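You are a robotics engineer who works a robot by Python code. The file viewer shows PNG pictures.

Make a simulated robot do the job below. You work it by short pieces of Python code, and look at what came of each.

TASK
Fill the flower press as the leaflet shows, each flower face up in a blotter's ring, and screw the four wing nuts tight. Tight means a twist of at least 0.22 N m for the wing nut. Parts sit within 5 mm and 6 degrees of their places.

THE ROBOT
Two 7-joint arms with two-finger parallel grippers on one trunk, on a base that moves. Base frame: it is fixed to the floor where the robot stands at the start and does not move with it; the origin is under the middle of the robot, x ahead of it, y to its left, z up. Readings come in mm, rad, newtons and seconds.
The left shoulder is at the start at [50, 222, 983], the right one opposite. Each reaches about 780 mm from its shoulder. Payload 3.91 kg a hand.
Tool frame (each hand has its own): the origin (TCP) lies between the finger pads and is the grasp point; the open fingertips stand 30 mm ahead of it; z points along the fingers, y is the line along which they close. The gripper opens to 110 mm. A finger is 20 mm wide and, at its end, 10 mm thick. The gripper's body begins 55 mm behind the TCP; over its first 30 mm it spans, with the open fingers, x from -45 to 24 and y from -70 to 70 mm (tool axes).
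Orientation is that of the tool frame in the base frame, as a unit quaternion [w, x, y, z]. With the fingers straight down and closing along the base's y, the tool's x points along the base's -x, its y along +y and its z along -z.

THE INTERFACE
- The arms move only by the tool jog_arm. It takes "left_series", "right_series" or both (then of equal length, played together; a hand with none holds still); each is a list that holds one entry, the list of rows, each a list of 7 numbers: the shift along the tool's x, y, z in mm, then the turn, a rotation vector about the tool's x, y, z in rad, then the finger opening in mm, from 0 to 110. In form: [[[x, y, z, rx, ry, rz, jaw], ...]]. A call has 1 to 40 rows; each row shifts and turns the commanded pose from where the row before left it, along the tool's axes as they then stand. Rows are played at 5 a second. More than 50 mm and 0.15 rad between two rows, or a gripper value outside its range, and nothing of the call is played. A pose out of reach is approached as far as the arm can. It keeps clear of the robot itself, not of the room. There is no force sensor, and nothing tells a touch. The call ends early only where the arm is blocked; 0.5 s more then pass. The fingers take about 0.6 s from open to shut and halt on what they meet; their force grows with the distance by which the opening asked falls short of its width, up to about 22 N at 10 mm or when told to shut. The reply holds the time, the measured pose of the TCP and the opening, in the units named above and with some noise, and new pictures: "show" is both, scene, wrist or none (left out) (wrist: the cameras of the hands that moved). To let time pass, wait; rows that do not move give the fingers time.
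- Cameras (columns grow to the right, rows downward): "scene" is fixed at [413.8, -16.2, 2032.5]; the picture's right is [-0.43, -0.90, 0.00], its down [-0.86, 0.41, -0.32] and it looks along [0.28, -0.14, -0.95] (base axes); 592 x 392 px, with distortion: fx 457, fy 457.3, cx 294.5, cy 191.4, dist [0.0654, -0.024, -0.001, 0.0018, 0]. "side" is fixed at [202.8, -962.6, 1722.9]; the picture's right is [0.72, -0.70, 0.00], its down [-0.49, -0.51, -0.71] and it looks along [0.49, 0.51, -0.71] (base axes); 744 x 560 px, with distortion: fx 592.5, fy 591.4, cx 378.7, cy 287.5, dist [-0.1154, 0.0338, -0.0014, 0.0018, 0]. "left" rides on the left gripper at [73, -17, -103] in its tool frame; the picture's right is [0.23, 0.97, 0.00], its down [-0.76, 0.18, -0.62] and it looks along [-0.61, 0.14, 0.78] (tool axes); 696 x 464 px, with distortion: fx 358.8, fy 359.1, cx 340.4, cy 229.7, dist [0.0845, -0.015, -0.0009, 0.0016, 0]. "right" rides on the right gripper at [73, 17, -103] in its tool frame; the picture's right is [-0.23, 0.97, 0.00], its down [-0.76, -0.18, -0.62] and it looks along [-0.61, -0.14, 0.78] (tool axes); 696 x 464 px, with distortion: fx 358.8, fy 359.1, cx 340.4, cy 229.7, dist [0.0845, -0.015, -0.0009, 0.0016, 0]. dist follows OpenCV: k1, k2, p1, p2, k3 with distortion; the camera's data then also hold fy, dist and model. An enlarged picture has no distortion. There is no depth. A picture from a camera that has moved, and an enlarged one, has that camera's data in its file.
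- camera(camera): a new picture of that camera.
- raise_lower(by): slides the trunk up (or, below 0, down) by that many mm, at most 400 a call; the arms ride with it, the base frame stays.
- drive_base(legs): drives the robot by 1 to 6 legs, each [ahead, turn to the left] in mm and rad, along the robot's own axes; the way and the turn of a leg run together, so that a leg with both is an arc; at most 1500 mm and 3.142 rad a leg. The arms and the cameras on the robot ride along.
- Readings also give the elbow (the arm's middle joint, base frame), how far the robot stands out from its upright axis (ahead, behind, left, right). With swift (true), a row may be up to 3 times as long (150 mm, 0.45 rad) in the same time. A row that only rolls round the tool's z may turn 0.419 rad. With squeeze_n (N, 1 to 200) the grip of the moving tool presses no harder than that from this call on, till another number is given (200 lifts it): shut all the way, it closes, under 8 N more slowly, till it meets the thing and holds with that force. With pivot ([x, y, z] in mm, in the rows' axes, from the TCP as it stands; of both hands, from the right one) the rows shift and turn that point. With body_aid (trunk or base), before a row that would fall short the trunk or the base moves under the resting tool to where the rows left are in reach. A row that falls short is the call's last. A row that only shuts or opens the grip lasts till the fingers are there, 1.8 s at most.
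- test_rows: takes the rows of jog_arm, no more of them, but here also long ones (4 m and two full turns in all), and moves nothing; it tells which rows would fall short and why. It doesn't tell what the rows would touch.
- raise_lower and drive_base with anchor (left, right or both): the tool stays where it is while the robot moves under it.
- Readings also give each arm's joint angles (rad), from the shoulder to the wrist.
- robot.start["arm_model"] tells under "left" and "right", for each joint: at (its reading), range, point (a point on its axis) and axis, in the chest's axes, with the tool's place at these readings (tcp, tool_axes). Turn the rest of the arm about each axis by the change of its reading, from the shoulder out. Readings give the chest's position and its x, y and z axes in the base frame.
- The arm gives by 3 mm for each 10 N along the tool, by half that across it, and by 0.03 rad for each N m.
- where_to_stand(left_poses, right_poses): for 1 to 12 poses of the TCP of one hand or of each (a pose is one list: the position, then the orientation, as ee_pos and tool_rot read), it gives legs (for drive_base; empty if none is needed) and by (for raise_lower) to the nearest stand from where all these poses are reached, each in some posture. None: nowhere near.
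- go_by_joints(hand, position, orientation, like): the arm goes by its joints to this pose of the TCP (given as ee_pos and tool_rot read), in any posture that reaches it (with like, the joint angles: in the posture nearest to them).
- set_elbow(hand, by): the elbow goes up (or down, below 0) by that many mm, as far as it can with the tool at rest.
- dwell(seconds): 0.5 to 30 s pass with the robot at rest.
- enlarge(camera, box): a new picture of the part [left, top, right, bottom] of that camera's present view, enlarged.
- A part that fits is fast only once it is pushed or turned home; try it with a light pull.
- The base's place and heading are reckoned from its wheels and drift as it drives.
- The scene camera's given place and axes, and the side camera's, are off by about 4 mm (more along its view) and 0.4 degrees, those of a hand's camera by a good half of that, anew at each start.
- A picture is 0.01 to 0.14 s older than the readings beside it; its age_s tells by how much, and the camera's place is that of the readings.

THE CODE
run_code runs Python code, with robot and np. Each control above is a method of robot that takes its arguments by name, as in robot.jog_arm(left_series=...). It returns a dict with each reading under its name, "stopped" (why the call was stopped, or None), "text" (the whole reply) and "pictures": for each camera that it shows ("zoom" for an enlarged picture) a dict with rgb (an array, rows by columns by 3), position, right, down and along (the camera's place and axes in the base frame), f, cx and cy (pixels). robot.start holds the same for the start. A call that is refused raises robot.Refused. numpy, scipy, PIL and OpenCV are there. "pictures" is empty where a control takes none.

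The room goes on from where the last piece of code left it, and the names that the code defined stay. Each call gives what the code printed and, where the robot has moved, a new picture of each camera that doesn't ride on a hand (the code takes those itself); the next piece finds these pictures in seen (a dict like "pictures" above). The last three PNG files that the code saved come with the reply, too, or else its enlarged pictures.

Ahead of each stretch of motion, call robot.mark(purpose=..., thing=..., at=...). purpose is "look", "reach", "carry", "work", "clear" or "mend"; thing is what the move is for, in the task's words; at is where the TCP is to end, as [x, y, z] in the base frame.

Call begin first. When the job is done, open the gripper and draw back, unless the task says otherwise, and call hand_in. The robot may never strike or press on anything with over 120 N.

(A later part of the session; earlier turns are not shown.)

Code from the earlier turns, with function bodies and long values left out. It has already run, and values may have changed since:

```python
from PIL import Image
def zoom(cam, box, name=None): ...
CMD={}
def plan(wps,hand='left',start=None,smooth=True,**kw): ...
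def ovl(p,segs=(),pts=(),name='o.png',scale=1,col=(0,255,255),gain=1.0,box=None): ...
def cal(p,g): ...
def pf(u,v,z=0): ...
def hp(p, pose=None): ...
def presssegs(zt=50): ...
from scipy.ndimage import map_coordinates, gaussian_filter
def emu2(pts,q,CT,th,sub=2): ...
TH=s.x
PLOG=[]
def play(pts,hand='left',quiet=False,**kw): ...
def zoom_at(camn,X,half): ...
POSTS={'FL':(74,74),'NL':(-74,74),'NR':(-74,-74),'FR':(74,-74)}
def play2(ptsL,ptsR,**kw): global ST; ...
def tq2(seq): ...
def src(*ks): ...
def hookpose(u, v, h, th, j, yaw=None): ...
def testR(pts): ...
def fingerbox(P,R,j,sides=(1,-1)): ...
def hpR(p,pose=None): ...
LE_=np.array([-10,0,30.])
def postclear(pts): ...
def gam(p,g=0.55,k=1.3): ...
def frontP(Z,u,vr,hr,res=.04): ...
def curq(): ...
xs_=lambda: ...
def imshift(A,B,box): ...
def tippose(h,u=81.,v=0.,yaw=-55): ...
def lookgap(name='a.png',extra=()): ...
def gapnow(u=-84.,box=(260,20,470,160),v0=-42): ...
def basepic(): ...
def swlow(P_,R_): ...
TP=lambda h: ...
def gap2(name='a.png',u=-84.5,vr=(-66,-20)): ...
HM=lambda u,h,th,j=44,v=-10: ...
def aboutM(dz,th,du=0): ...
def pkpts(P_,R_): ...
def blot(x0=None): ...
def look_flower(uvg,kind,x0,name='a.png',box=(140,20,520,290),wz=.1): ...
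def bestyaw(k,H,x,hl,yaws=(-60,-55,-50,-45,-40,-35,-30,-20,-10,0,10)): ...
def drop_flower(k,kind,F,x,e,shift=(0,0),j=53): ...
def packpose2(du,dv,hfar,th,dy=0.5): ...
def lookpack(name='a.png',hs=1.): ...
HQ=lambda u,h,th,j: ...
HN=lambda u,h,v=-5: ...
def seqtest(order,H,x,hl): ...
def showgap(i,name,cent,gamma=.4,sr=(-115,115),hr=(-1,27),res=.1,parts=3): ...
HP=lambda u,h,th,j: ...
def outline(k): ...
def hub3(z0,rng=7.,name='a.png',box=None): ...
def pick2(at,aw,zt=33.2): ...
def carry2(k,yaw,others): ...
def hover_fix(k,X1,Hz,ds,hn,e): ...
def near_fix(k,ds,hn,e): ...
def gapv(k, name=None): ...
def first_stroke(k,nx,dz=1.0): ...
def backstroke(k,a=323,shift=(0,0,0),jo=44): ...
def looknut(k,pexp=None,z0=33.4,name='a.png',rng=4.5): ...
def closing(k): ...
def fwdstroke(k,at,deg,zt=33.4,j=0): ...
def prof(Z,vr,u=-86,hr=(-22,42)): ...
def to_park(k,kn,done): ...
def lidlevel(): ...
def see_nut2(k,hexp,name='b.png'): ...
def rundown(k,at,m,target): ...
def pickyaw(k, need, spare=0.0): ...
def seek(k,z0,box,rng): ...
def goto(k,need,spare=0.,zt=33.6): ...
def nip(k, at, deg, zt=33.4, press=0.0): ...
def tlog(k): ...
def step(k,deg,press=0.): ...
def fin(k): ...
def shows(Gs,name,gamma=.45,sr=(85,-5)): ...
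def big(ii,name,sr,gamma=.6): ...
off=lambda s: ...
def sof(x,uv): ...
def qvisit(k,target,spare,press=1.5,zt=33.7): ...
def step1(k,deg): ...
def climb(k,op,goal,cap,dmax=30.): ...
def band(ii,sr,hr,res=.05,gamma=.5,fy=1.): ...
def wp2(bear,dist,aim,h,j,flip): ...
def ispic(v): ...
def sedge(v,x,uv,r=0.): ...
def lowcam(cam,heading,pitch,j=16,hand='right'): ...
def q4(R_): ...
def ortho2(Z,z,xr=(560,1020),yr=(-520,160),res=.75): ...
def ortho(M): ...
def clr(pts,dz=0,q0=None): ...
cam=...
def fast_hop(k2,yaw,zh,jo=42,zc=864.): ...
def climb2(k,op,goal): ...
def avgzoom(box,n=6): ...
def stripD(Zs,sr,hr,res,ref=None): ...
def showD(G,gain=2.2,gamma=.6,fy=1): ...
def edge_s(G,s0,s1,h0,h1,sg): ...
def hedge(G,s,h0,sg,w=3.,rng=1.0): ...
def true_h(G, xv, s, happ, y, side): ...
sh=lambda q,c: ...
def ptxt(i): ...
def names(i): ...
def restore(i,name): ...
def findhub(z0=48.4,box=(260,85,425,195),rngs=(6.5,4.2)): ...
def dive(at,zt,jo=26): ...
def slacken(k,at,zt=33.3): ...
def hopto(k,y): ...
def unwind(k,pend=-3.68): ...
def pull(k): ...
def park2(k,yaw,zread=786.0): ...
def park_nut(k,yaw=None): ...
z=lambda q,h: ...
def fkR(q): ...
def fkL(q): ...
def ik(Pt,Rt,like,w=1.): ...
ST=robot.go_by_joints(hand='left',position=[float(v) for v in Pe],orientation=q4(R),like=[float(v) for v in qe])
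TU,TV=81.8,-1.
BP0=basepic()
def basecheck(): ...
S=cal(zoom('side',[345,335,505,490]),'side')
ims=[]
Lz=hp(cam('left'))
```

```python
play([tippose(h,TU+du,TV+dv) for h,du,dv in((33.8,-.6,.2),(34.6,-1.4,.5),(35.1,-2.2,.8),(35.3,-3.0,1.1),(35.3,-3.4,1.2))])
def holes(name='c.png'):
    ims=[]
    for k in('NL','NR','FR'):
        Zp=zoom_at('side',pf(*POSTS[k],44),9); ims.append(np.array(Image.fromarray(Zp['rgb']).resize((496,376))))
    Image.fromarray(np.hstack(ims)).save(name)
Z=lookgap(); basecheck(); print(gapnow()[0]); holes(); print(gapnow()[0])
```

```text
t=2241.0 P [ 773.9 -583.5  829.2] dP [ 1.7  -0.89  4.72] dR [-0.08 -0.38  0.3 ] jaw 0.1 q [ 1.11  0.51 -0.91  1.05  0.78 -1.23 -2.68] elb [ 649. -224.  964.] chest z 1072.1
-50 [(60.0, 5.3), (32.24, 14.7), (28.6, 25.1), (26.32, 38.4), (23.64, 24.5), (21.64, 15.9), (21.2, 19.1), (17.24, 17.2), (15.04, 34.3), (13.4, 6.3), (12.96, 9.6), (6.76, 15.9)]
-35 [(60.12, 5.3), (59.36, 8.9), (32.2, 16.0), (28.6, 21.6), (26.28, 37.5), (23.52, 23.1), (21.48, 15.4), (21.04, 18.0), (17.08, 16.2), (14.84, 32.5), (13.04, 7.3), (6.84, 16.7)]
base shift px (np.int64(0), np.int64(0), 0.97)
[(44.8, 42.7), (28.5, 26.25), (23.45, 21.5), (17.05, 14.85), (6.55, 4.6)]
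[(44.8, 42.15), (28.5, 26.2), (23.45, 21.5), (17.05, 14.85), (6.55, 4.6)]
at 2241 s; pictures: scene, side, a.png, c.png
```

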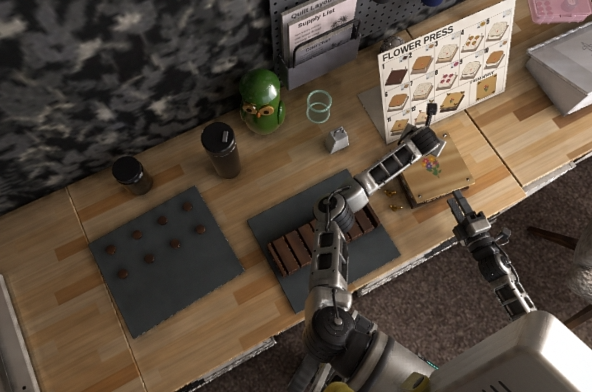

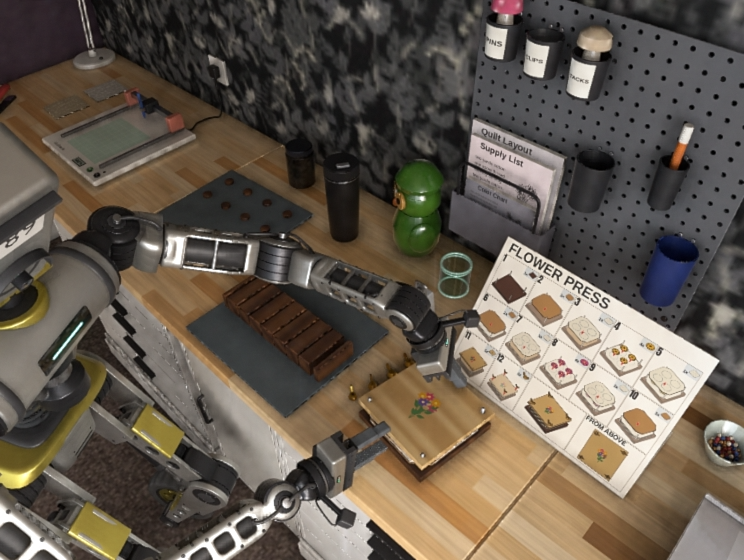

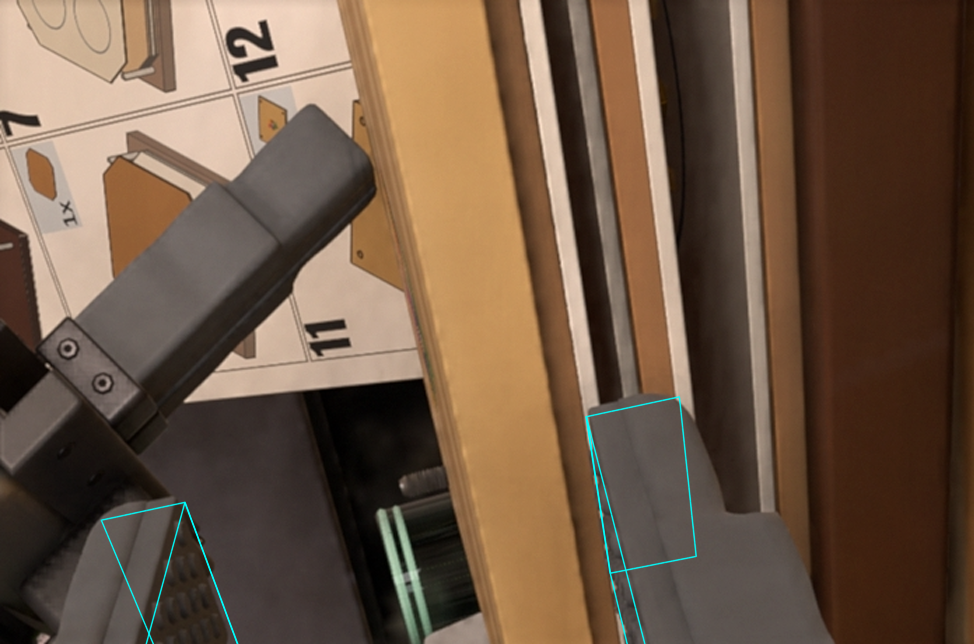

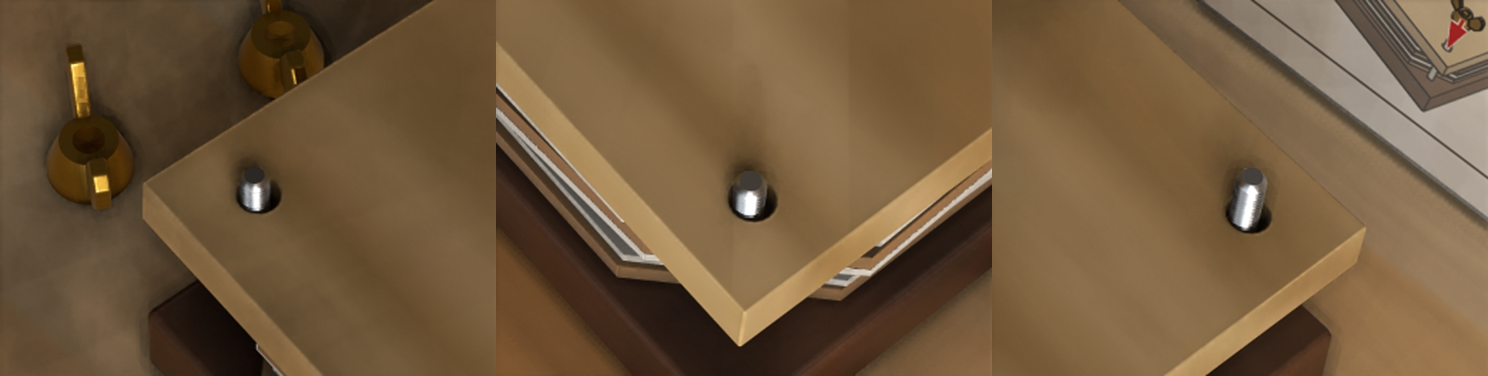

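```python
for v_ in(-30,-36,-42):
    pts=plan([tippose(41,TU-3.4,0),tippose(45,TU-2,v_*.3),tippose(45,TU,v_*.8),tippose(42,TU,v_)],v=14,acc=5)+[tippose(33,TU,v_)]
    print(v_,len(pts),tq2(pts),postclear(pts)); o=emu2(pts,*curq(),TH); print(o[-1][0].round(2),max(x[3] for x in o))
print(LE_)
# leaflet clearance
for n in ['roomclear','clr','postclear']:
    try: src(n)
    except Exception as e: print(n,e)
P,R=CMD['right']; Z=hpR(zoom('right',(300,0,660,464))); Image.fromarray(gam(Z)).save('a.png')
```

```text
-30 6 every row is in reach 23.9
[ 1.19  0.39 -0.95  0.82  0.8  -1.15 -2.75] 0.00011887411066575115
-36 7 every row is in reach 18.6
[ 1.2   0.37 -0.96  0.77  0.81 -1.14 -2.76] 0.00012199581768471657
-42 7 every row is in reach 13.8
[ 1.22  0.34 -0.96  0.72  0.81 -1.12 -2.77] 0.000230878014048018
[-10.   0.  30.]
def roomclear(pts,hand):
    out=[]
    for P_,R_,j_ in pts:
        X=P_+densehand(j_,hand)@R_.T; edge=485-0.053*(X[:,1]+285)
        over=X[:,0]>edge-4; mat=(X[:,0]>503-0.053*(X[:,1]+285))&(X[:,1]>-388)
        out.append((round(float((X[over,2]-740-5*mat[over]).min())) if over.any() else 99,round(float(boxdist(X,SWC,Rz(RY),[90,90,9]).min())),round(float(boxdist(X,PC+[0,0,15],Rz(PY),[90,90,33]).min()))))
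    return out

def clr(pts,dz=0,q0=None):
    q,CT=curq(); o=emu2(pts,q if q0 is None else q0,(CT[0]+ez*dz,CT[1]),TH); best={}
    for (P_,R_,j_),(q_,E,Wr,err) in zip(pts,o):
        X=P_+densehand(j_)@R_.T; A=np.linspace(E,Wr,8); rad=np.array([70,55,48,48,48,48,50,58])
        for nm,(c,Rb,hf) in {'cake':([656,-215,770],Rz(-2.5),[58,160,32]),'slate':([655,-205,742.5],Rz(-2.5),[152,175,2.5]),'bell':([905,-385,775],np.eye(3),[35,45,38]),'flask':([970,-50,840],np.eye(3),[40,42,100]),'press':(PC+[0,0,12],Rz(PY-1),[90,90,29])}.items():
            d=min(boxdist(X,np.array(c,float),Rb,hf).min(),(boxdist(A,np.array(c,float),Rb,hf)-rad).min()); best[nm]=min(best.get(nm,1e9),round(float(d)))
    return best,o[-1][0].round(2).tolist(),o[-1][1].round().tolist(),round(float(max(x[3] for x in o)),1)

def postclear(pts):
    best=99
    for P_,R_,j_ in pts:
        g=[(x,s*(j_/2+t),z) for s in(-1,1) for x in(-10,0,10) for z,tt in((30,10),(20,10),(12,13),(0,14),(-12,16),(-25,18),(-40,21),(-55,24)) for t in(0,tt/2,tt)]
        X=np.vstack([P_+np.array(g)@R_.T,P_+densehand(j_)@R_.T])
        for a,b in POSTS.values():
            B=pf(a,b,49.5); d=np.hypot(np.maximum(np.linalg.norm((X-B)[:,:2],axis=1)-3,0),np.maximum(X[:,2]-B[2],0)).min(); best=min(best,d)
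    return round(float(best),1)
at 2241 s; pictures: scene, side, a.png
```

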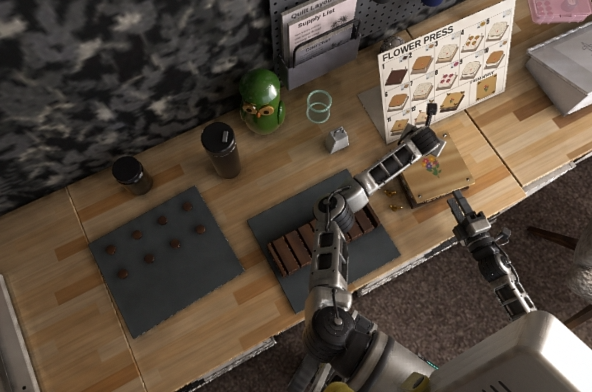

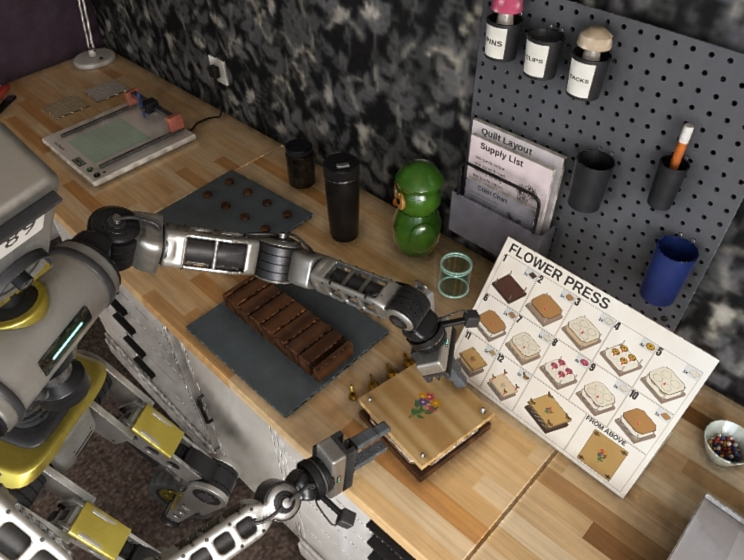

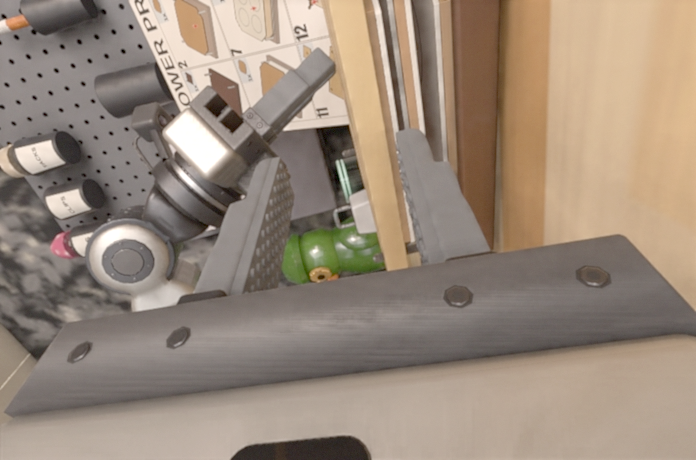

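```python
TU0,TV0=TU,TV; TU,TV=83.,-35.
pts=[tippose(h,TU0-3.4,TV0+1.2) for h in(36.5,38.2,40.5)]+[tippose(43,80,-4),tippose(44.2,81.5,-14),tippose(44.2,82.5,-25),tippose(43,TU,-32.5),tippose(41,TU,TV)]+[tippose(h,TU,TV) for h in(39.3,38,37,36.2,35.5,35)]
assert 'every' in tq2(pts); print(postclear(pts))
robot.mark(purpose='mend',thing='lid',at=[float(v) for v in tippose(32,TU,TV)[0]])
play(pts)
Z=lookgap(); basecheck(); print(gapnow()[0]); holes(); print(gapnow()[0]); zoom('side',[345,335,505,490],'b.png')
```

```text
20.1
t=2243.8 P [ 774.1 -619.   828.4] dP [ 0.62 -0.92  4.22] dR [-0.22 -0.18  0.23] jaw 0.1 q [ 1.2   0.37 -0.92  0.79  0.78 -1.16 -2.76] elb [ 630. -265.  979.] chest z 1072.2
-50 [(59.92, 7.5), (59.2, 7.2), (30.64, 15.3), (27.08, 24.8), (24.76, 42.6), (23.76, 14.0), (19.68, 19.0), (17.68, 17.3), (17.08, 17.5), (13.16, 17.3), (10.96, 36.1), (6.64, 19.8)]
-35 [(60.04, 7.5), (59.28, 7.6), (30.64, 15.0), (27.08, 22.6), (24.76, 45.3), (24.04, 6.6), (19.56, 17.9), (17.56, 15.2), (16.92, 15.6), (13.0, 16.3), (10.8, 29.7), (6.72, 18.4)]
base shift px (np.int64(0), np.int64(0), 0.97)
[(54.05, 50.65), (42.05, 40.6), (26.3, 24.05), (19.3, 17.3), (12.75, 10.6), (6.4, 4.45)]
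[(54.1, 50.65), (42.15, 40.4), (26.4, 24.2), (19.5, 17.55), (12.95, 10.8), (6.4, 4.45)]
at 2246 s; pictures: scene, side, a.png, c.png, b.png
```

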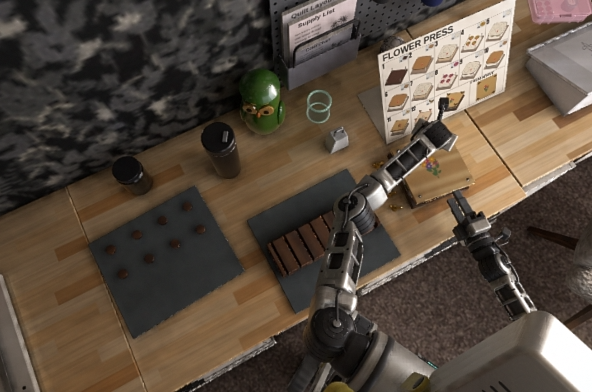

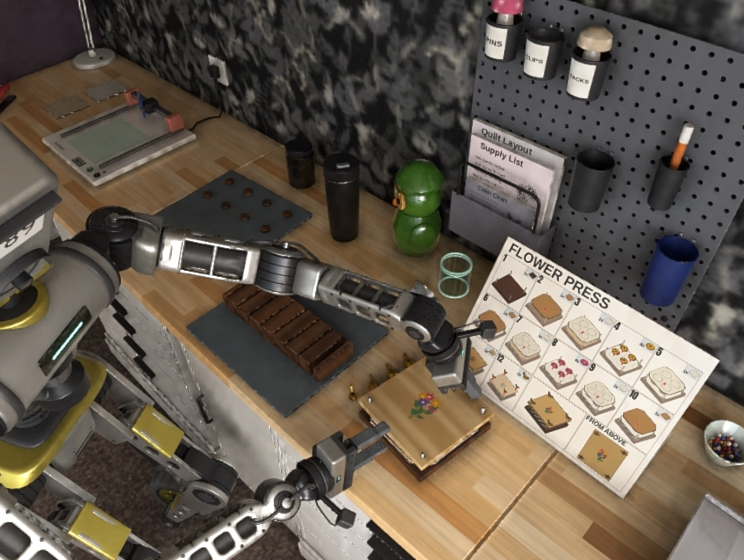

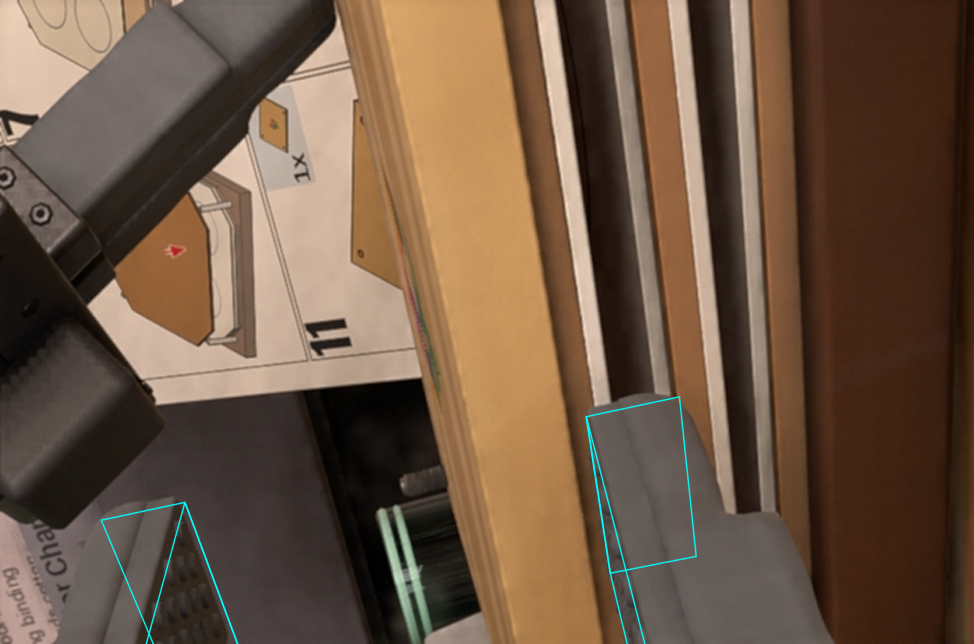

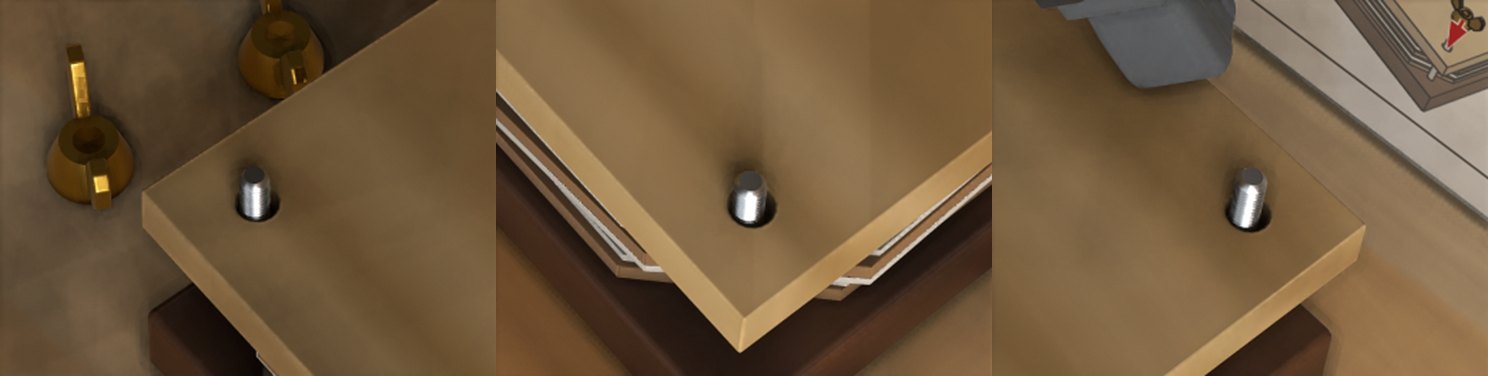

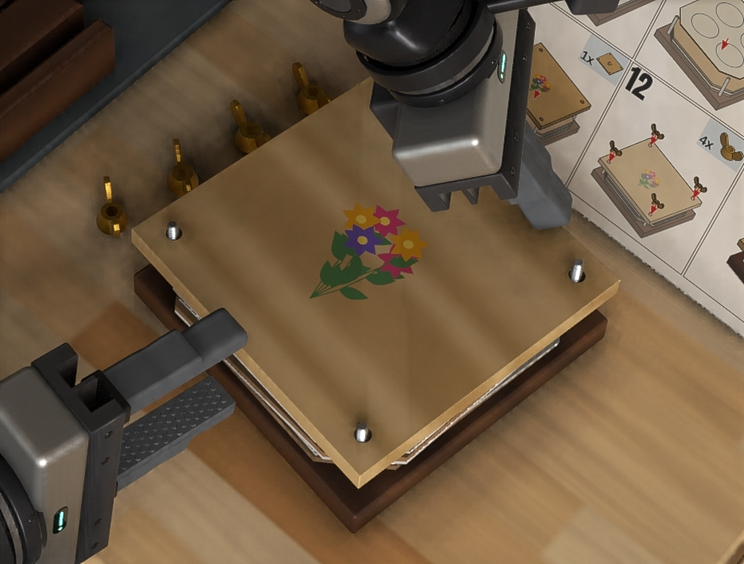

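```python
play([tippose(h,TU+du,TV) for h,du in((34.5,0),(34,-.1),(33.4,-.3),(32.8,-.5),(32.3,-.7),(32,-.8))])
Z=lookgap(); basecheck(); print(gapnow()[0]); holes(); print(gapnow()[0])
```

```text
t=2250.7 P [ 774.  -617.6  827.9] dP [1.32 0.41 6.72] dR [-0.32 -0.38  0.26] jaw 0.1 q [ 1.2   0.37 -0.92  0.78  0.78 -1.16 -2.76] elb [ 628. -266.  978.] chest z 1072.2
-50 [(34.52, 16.8), (30.88, 24.9), (28.52, 51.9), (27.44, 16.7), (26.32, 15.9), (24.24, 13.0), (20.36, 19.3), (18.36, 18.3), (17.8, 17.8), (13.88, 17.3), (11.72, 32.7), (6.44, 17.9)]
-35 [(59.2, 7.6), (46.76, 9.8), (34.52, 15.8), (30.88, 22.6), (28.56, 41.6), (27.48, 8.7), (20.28, 18.0), (18.28, 15.5), (17.64, 14.6), (13.72, 16.3), (11.52, 29.6), (6.56, 17.5)]
base shift px (np.int64(0), np.int64(0), 0.97)
[(53.5, 49.95), (47.25, 45.65), (31.3, 29.0), (21.9, 19.95), (15.5, 13.35), (6.3, 4.3)]
[(53.55, 50.3), (47.5, 45.55), (31.55, 29.25), (22.5, 20.55), (16.1, 13.95), (6.25, 4.3)]
at 2253 s; pictures: scene, side, a.png, c.png
```

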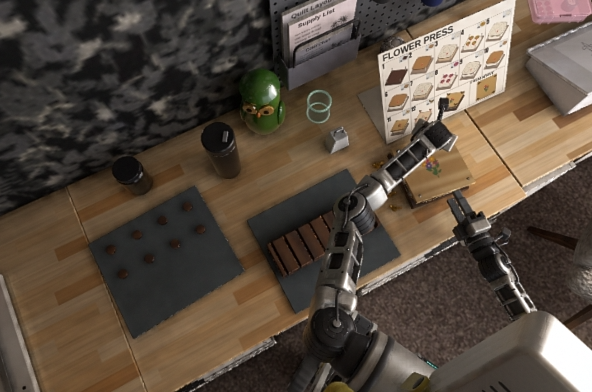

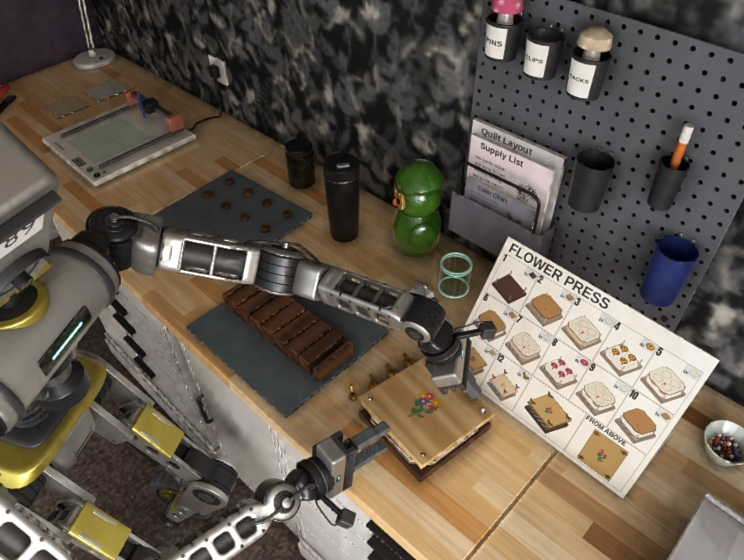

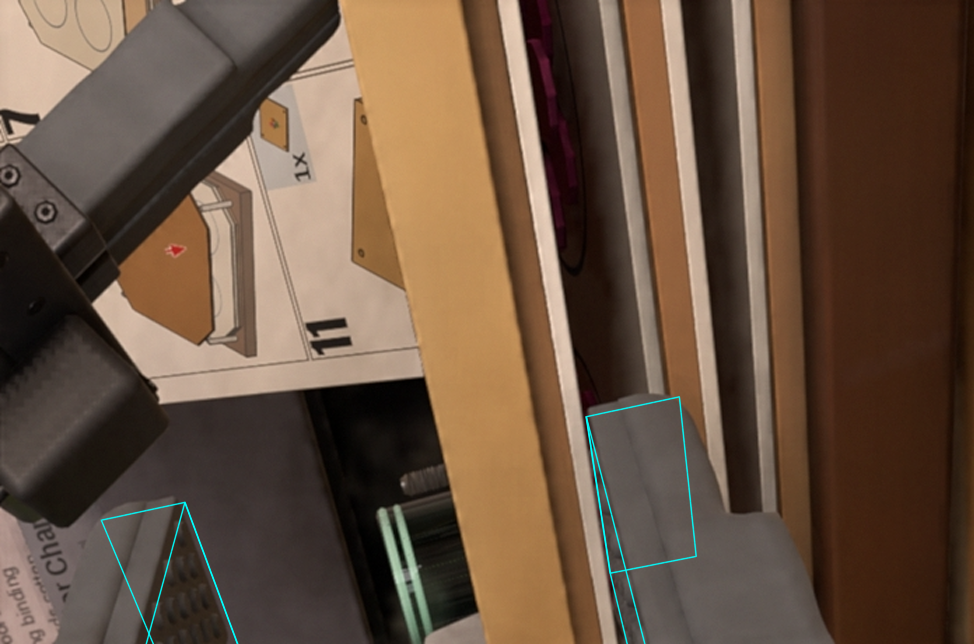

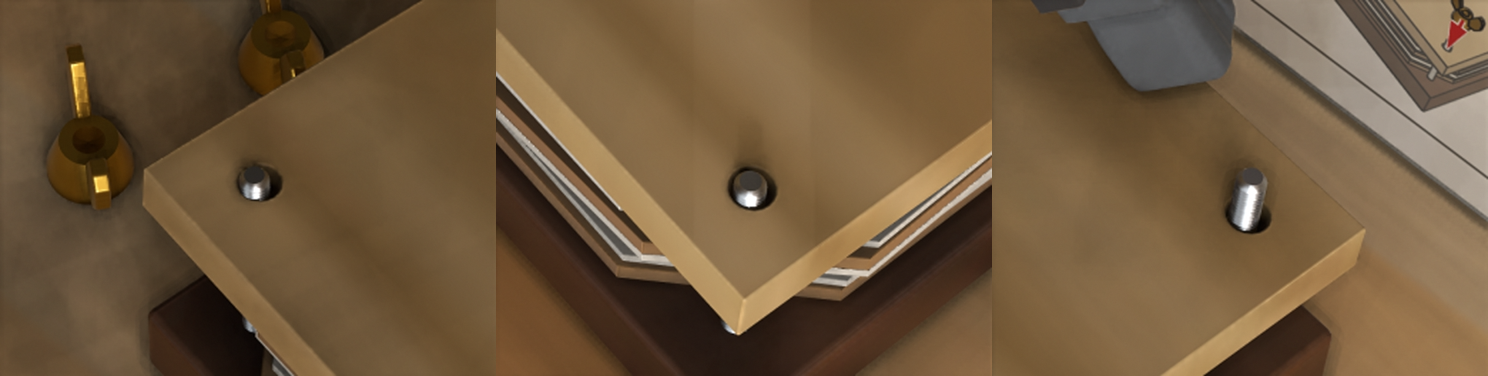

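```python
play([tippose(h,TU+du,TV) for h,du in((31.5,-.7),(31,-.7),(30.5,-.7),(30,-.7),(29.6,-.7))])
Z=lookgap(); basecheck(); print(gapnow()[0]); holes(); print(gapnow()[0])
```

```text
t=2257.3 P [ 774.1 -617.9  825.3] dP [1.32 0.12 6.52] dR [-0.3  -0.26  0.34] jaw 0.1 q [ 1.19  0.36 -0.92  0.78  0.78 -1.15 -2.76] elb [ 625. -268.  978.] chest z 1072.1
-50 [(50.68, 14.6), (46.64, 18.6), (44.52, 17.8), (32.4, 12.6), (29.56, 23.5), (29.12, 15.4), (24.72, 14.7), (22.76, 16.8), (22.36, 15.2), (18.44, 16.8), (16.2, 34.3), (6.52, 14.3)]
-35 [(50.88, 15.5), (46.88, 17.3), (44.76, 17.0), (37.24, 15.6), (30.4, 18.9), (30.04, 13.3), (24.68, 14.5), (22.68, 15.4), (22.28, 13.4), (18.32, 15.8), (16.08, 41.3), (6.64, 15.4)]
base shift px (np.int64(0), np.int64(0), 0.96)
[(44.05, 41.95), (33.75, 31.1), (27.0, 24.8), (6.1, 4.15)]
[(43.8, 41.65), (33.7, 31.0), (26.9, 24.7), (6.15, 4.15)]
at 2260 s; pictures: scene, side, a.png, c.png
```

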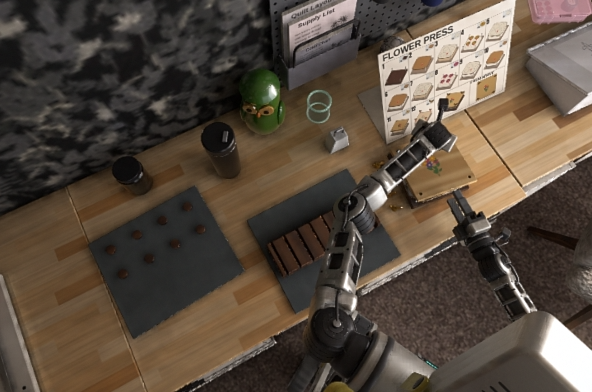

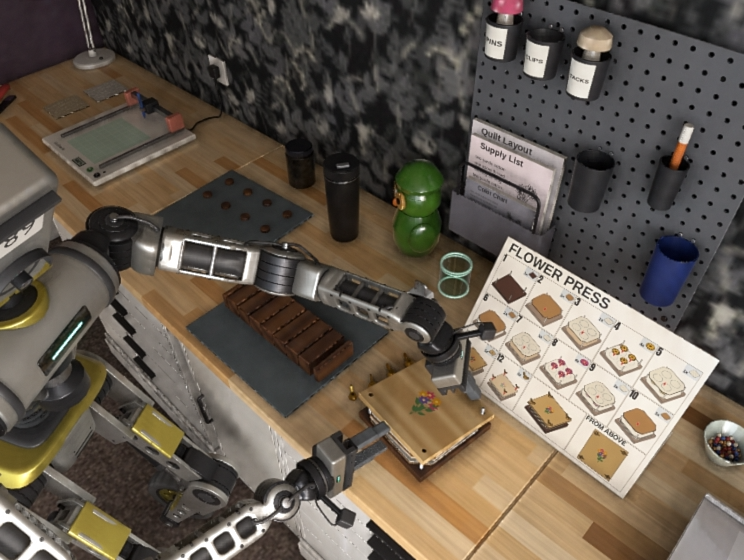

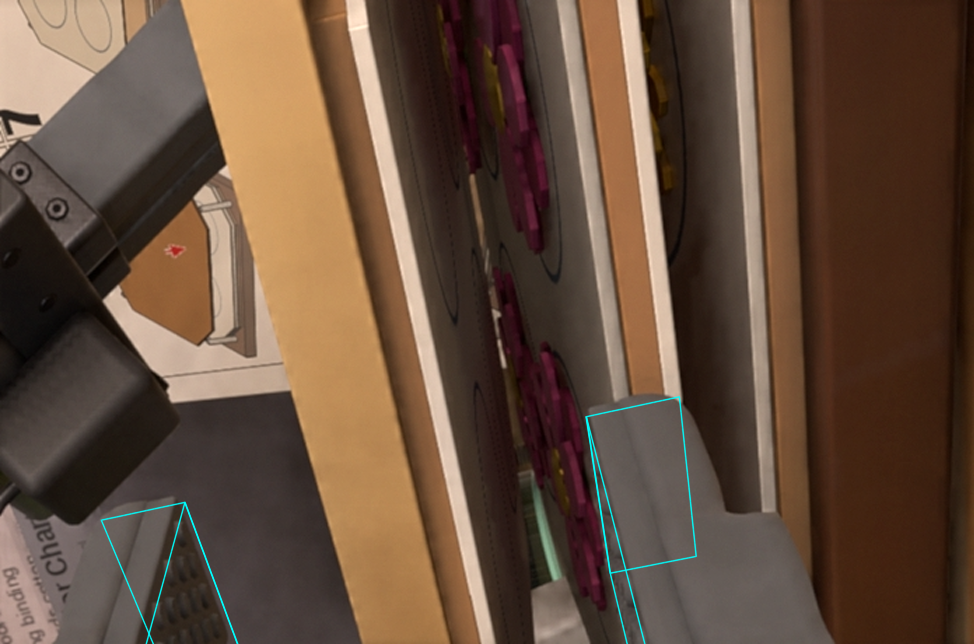

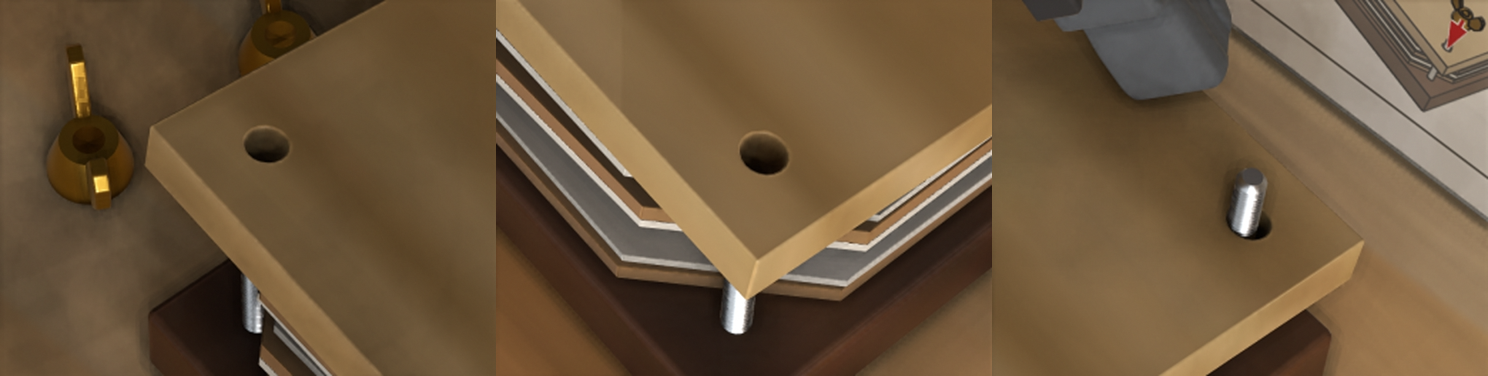

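```python
HK=lambda u,h,th,j=44,v=-8:hookpose(u,v,h,th,j)
ptsR=plan([HK(-98,40,10.5),HK(-91,44.5,12.5)],hand='right',v=7,acc=4)
ptsL=[tippose(h,TU-.7,TV) for h in(29.3,29,28.8,28.6)]
print(len(ptsR),testR(ptsR)); play2(ptsL,ptsR)
def gapnow(u=-84.,box=(260,20,470,160),v0=-42):
    Z=hpR(zoom('right',box)); im,vs,hs=frontP(Z,u,(v0-4,v0+4),(2,56),res=.05); pr=gaussian_filter(np.log(im.mean(1)+4),(1.5,0)); b=pr[:,2]; g=np.gradient(b)
    w=np.convolve(b,np.ones(30)/30,'same'); pk=[i for i in range(20,len(w)-20) if w[i]==w[max(0,i-30):i+31].max() and w[i]>w.max()-.55]
    out=[]
    for i in pk:
        a=np.arange(max(0,i-36),i); c=np.arange(i,min(len(g),i+36)); out.append((round(float(hs[a[g[a].argmax()]]),2),round(float(hs[c[g[c].argmin()]]),2)))
    return out,Z
print(gapnow()[0]); holes(); print(gapnow()[0]); Z=lookgap(); Z2=hpR(zoom('right',(350,85,470,165))); ovl(Z2,fingerbox(*CMD['right'],ST['right_opening']),name='b.png',scale=1.3,gain=1.5)
```

```text
5 every row is in reach
left 2264.4 [ 774.1 -618.1  826.7] [ 1.32 -0.08  8.92] [-0.45 -0.31  0.33] 0.1 [1.19, 0.367, -0.922, 0.787, 0.775, -1.15, -2.756]
right 2264.4 [ 580.1 -578.3  832.3] [-1.9  -0.55  1.63] [ 0.1   0.14 -0.04] 45.5 [1.002, 0.25, -1.403, 1.33, 0.157, -0.166, -0.672]
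[(43.95, 41.7), (33.5, 31.5), (26.9, 24.6)]
[(43.95, 41.7), (33.5, 31.55), (26.9, 24.6)]
-50 [(47.88, 15.6), (44.16, 25.9), (41.84, 46.8), (40.16, 13.8), (33.8, 15.9), (31.76, 19.2), (31.2, 20.3), (27.2, 17.1), (24.88, 44.0), (7.96, 14.2), (5.96, 20.8), (5.24, 13.2)]
-35 [(47.76, 14.9), (44.04, 22.3), (41.72, 37.4), (33.56, 16.4), (31.56, 16.5), (30.92, 17.9), (26.92, 16.3), (24.6, 44.2), (24.04, 14.7), (8.04, 12.8), (6.04, 17.9), (5.28, 13.1)]
at 2264 s; pictures: scene, side, c.png, a.png, b.png
```

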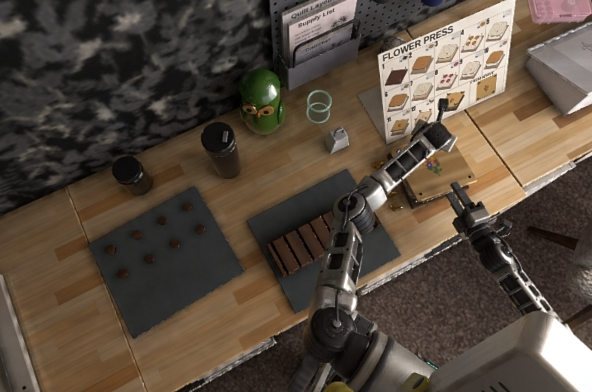

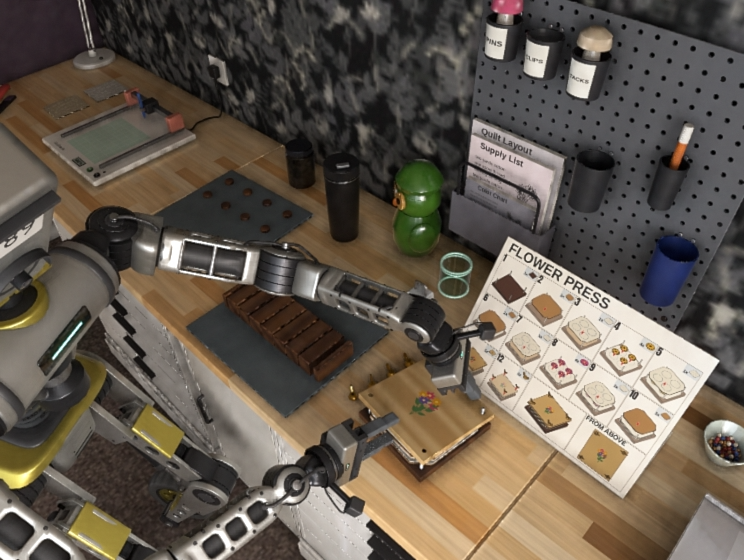

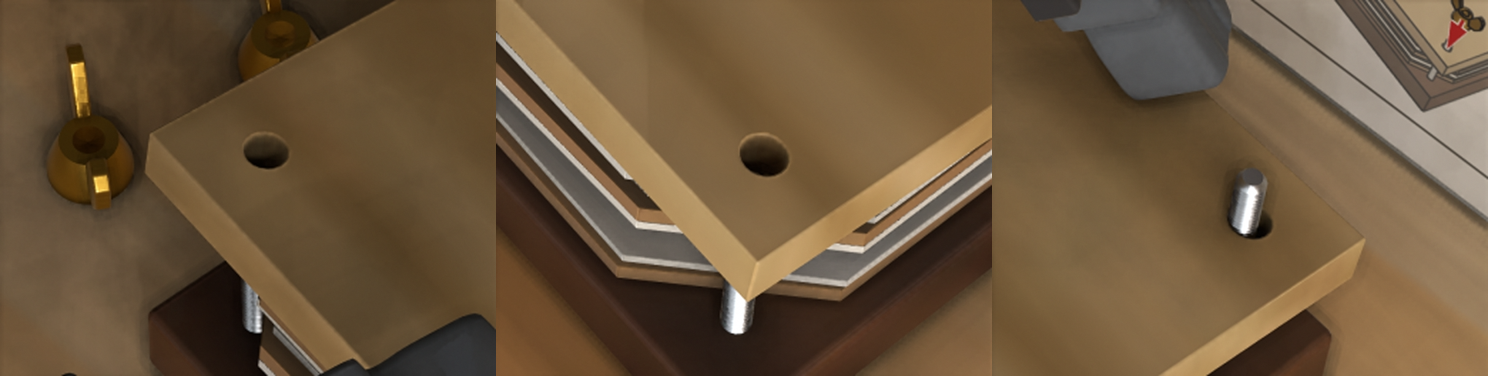

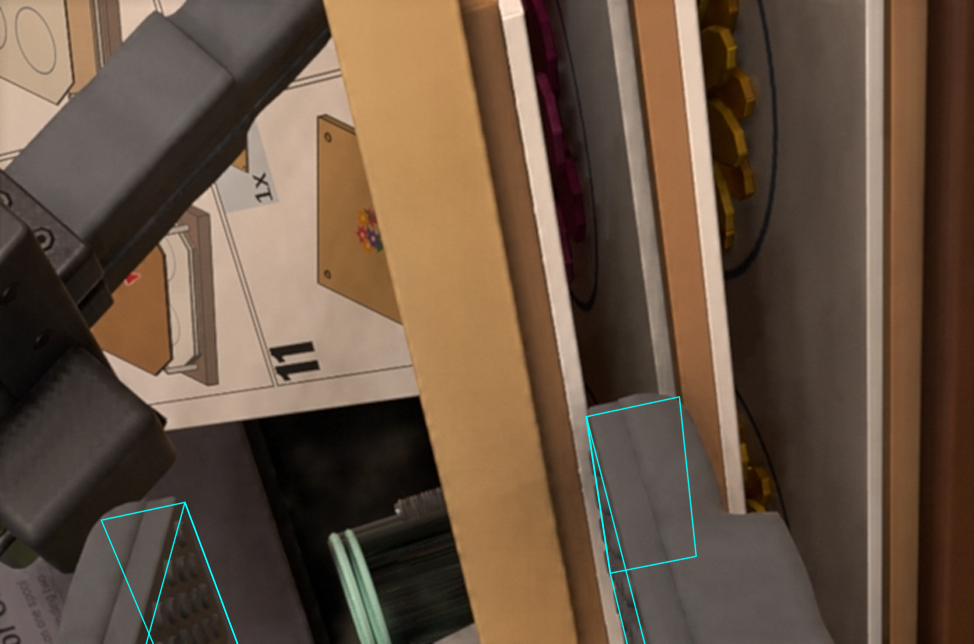

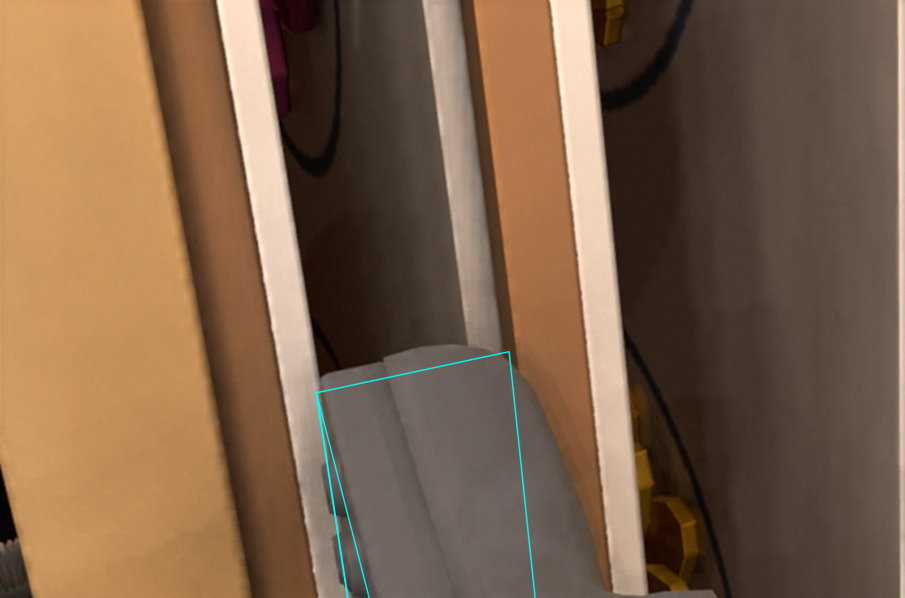

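```python
play([tippose(h,TU+du,TV) for h,du in((29.0,-1.2),(29.3,-1.8),(29.5,-2.3),(29.5,-2.8))])
print(gapnow()[0]); holes(); print(gapnow()[0]); Z=lookgap(); basecheck()
```

```text
t=2265.4 P [ 773.8 -618.1  826.7] dP [ 3.11 -0.28  8.02] dR [-0.6  -0.36  0.32] jaw 0.1 q [ 1.19  0.37 -0.92  0.8   0.77 -1.15 -2.75] elb [ 626. -264.  977.] chest z 1072.1
[(44.15, 41.85), (33.75, 31.75), (27.1, 24.8)]
[(44.15, 41.85), (33.75, 31.75), (27.1, 24.8)]
-50 [(48.04, 16.4), (44.32, 25.8), (42.0, 45.9), (41.4, 11.1), (40.36, 14.4), (34.04, 16.5), (32.0, 19.0), (31.44, 19.7), (27.4, 17.1), (25.12, 43.1), (8.0, 13.9), (6.0, 20.1)]
-35 [(47.92, 15.2), (44.2, 22.8), (41.88, 37.3), (33.8, 16.1), (31.76, 16.6), (31.16, 18.6), (27.12, 16.4), (24.8, 41.7), (24.12, 13.9), (8.12, 14.7), (6.08, 17.9), (5.28, 11.2)]
base shift px (np.int64(0), np.int64(0), 0.96)
at 2265 s; pictures: scene, side, c.png, a.png
```

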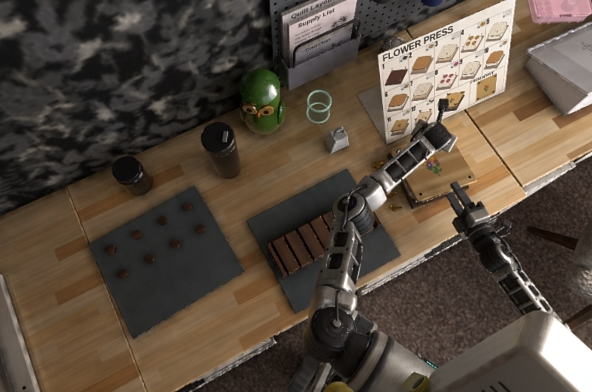

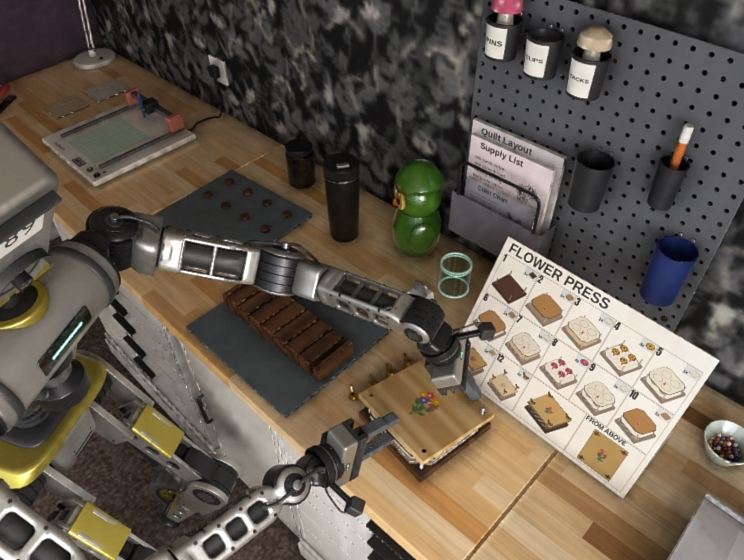

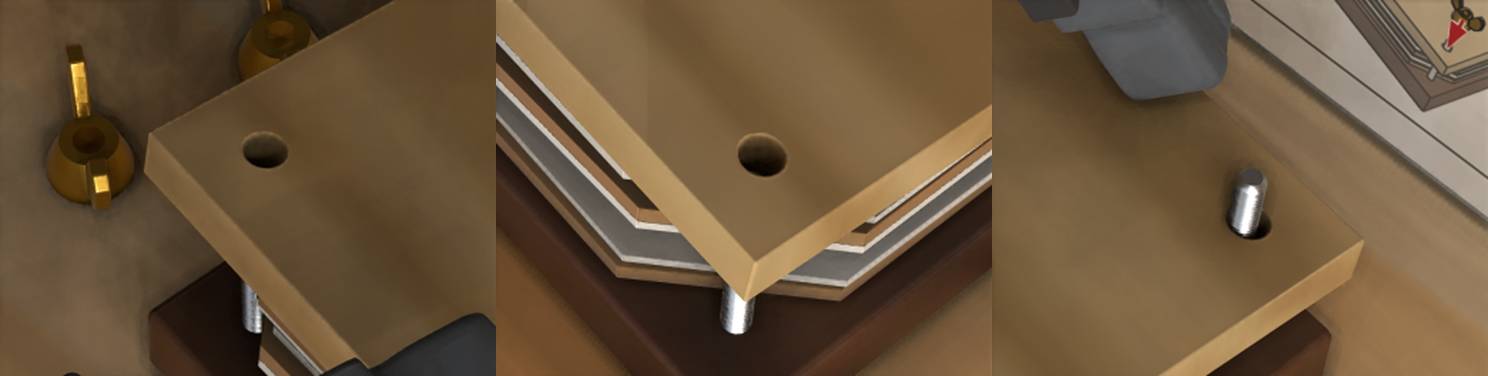

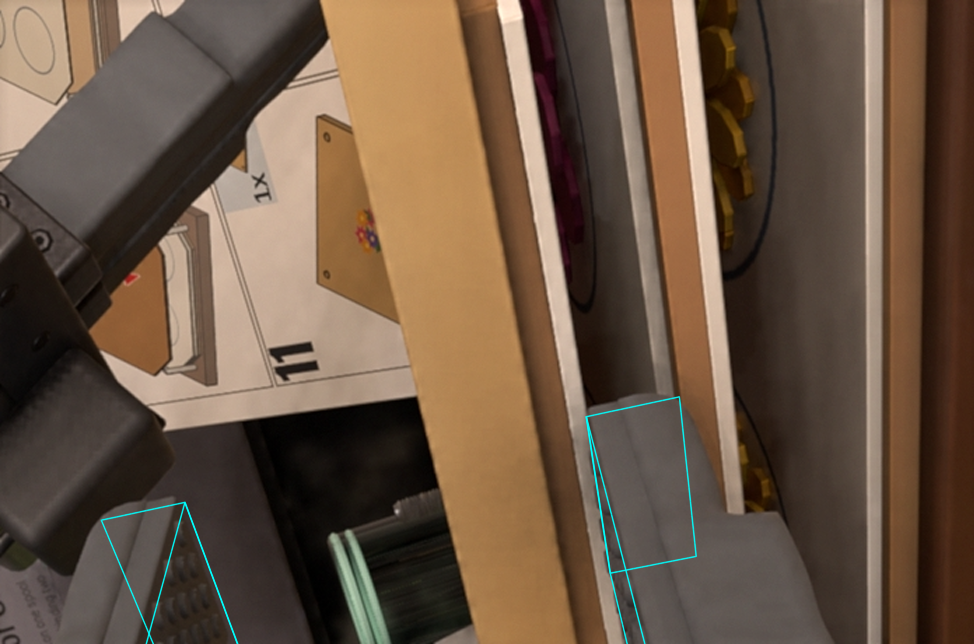

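```python
ptsL=[tippose(h,TU+du,TV) for h,du in((29.9,-2.2),(30.3,-1.6),(30.6,-1.2))]
ptsR=[HK(-90.3,43.2,12),HK(-89.3,41.8,11.3),HK(-88.3,41.2,11)]
play2(ptsL,ptsR)
print(gapnow()[0]); Z=lookgap(); Z2=hpR(zoom('right',(350,85,470,165))); ovl(Z2,fingerbox(*CMD['right'],ST['right_opening']),name='b.png',scale=1.3,gain=1.5)
S=zoom_at('side',pf(-86,-8,40),22); ovl(S,fingerbox(*CMD['right'],ST['right_opening']),name='c.png',scale=1.2)
```

```text
left 2267.1 [ 773.9 -618.1  826.8] [ 1.62 -0.13  7.02] [-0.29 -0.24  0.39] 0.1 [1.19, 0.367, -0.923, 0.789, 0.775, -1.154, -2.754]
right 2267.1 [ 583.1 -579.   827.9] [-0.87 -1.06  1.18] [0.18 0.02 0.07] 45.5 [0.962, 0.232, -1.365, 1.3, 0.12, -0.131, -0.684]
[(44.15, 41.85), (33.75, 31.8), (27.3, 25.05), (7.9, 6.2)]
-50 [(48.08, 17.7), (44.32, 25.6), (42.0, 39.6), (40.36, 14.5), (39.24, 19.6), (34.0, 16.5), (32.04, 17.8), (31.56, 19.2), (27.6, 17.5), (25.32, 43.1), (8.16, 13.5), (6.16, 20.2)]
-35 [(47.96, 16.3), (44.16, 22.6), (41.84, 46.1), (33.8, 16.5), (31.8, 16.3), (31.32, 17.9), (27.32, 16.8), (25.04, 37.9), (23.04, 15.9), (8.24, 11.3), (6.28, 17.3), (5.56, 11.5)]
at 2267 s; pictures: scene, side, a.png, b.png, c.png
```

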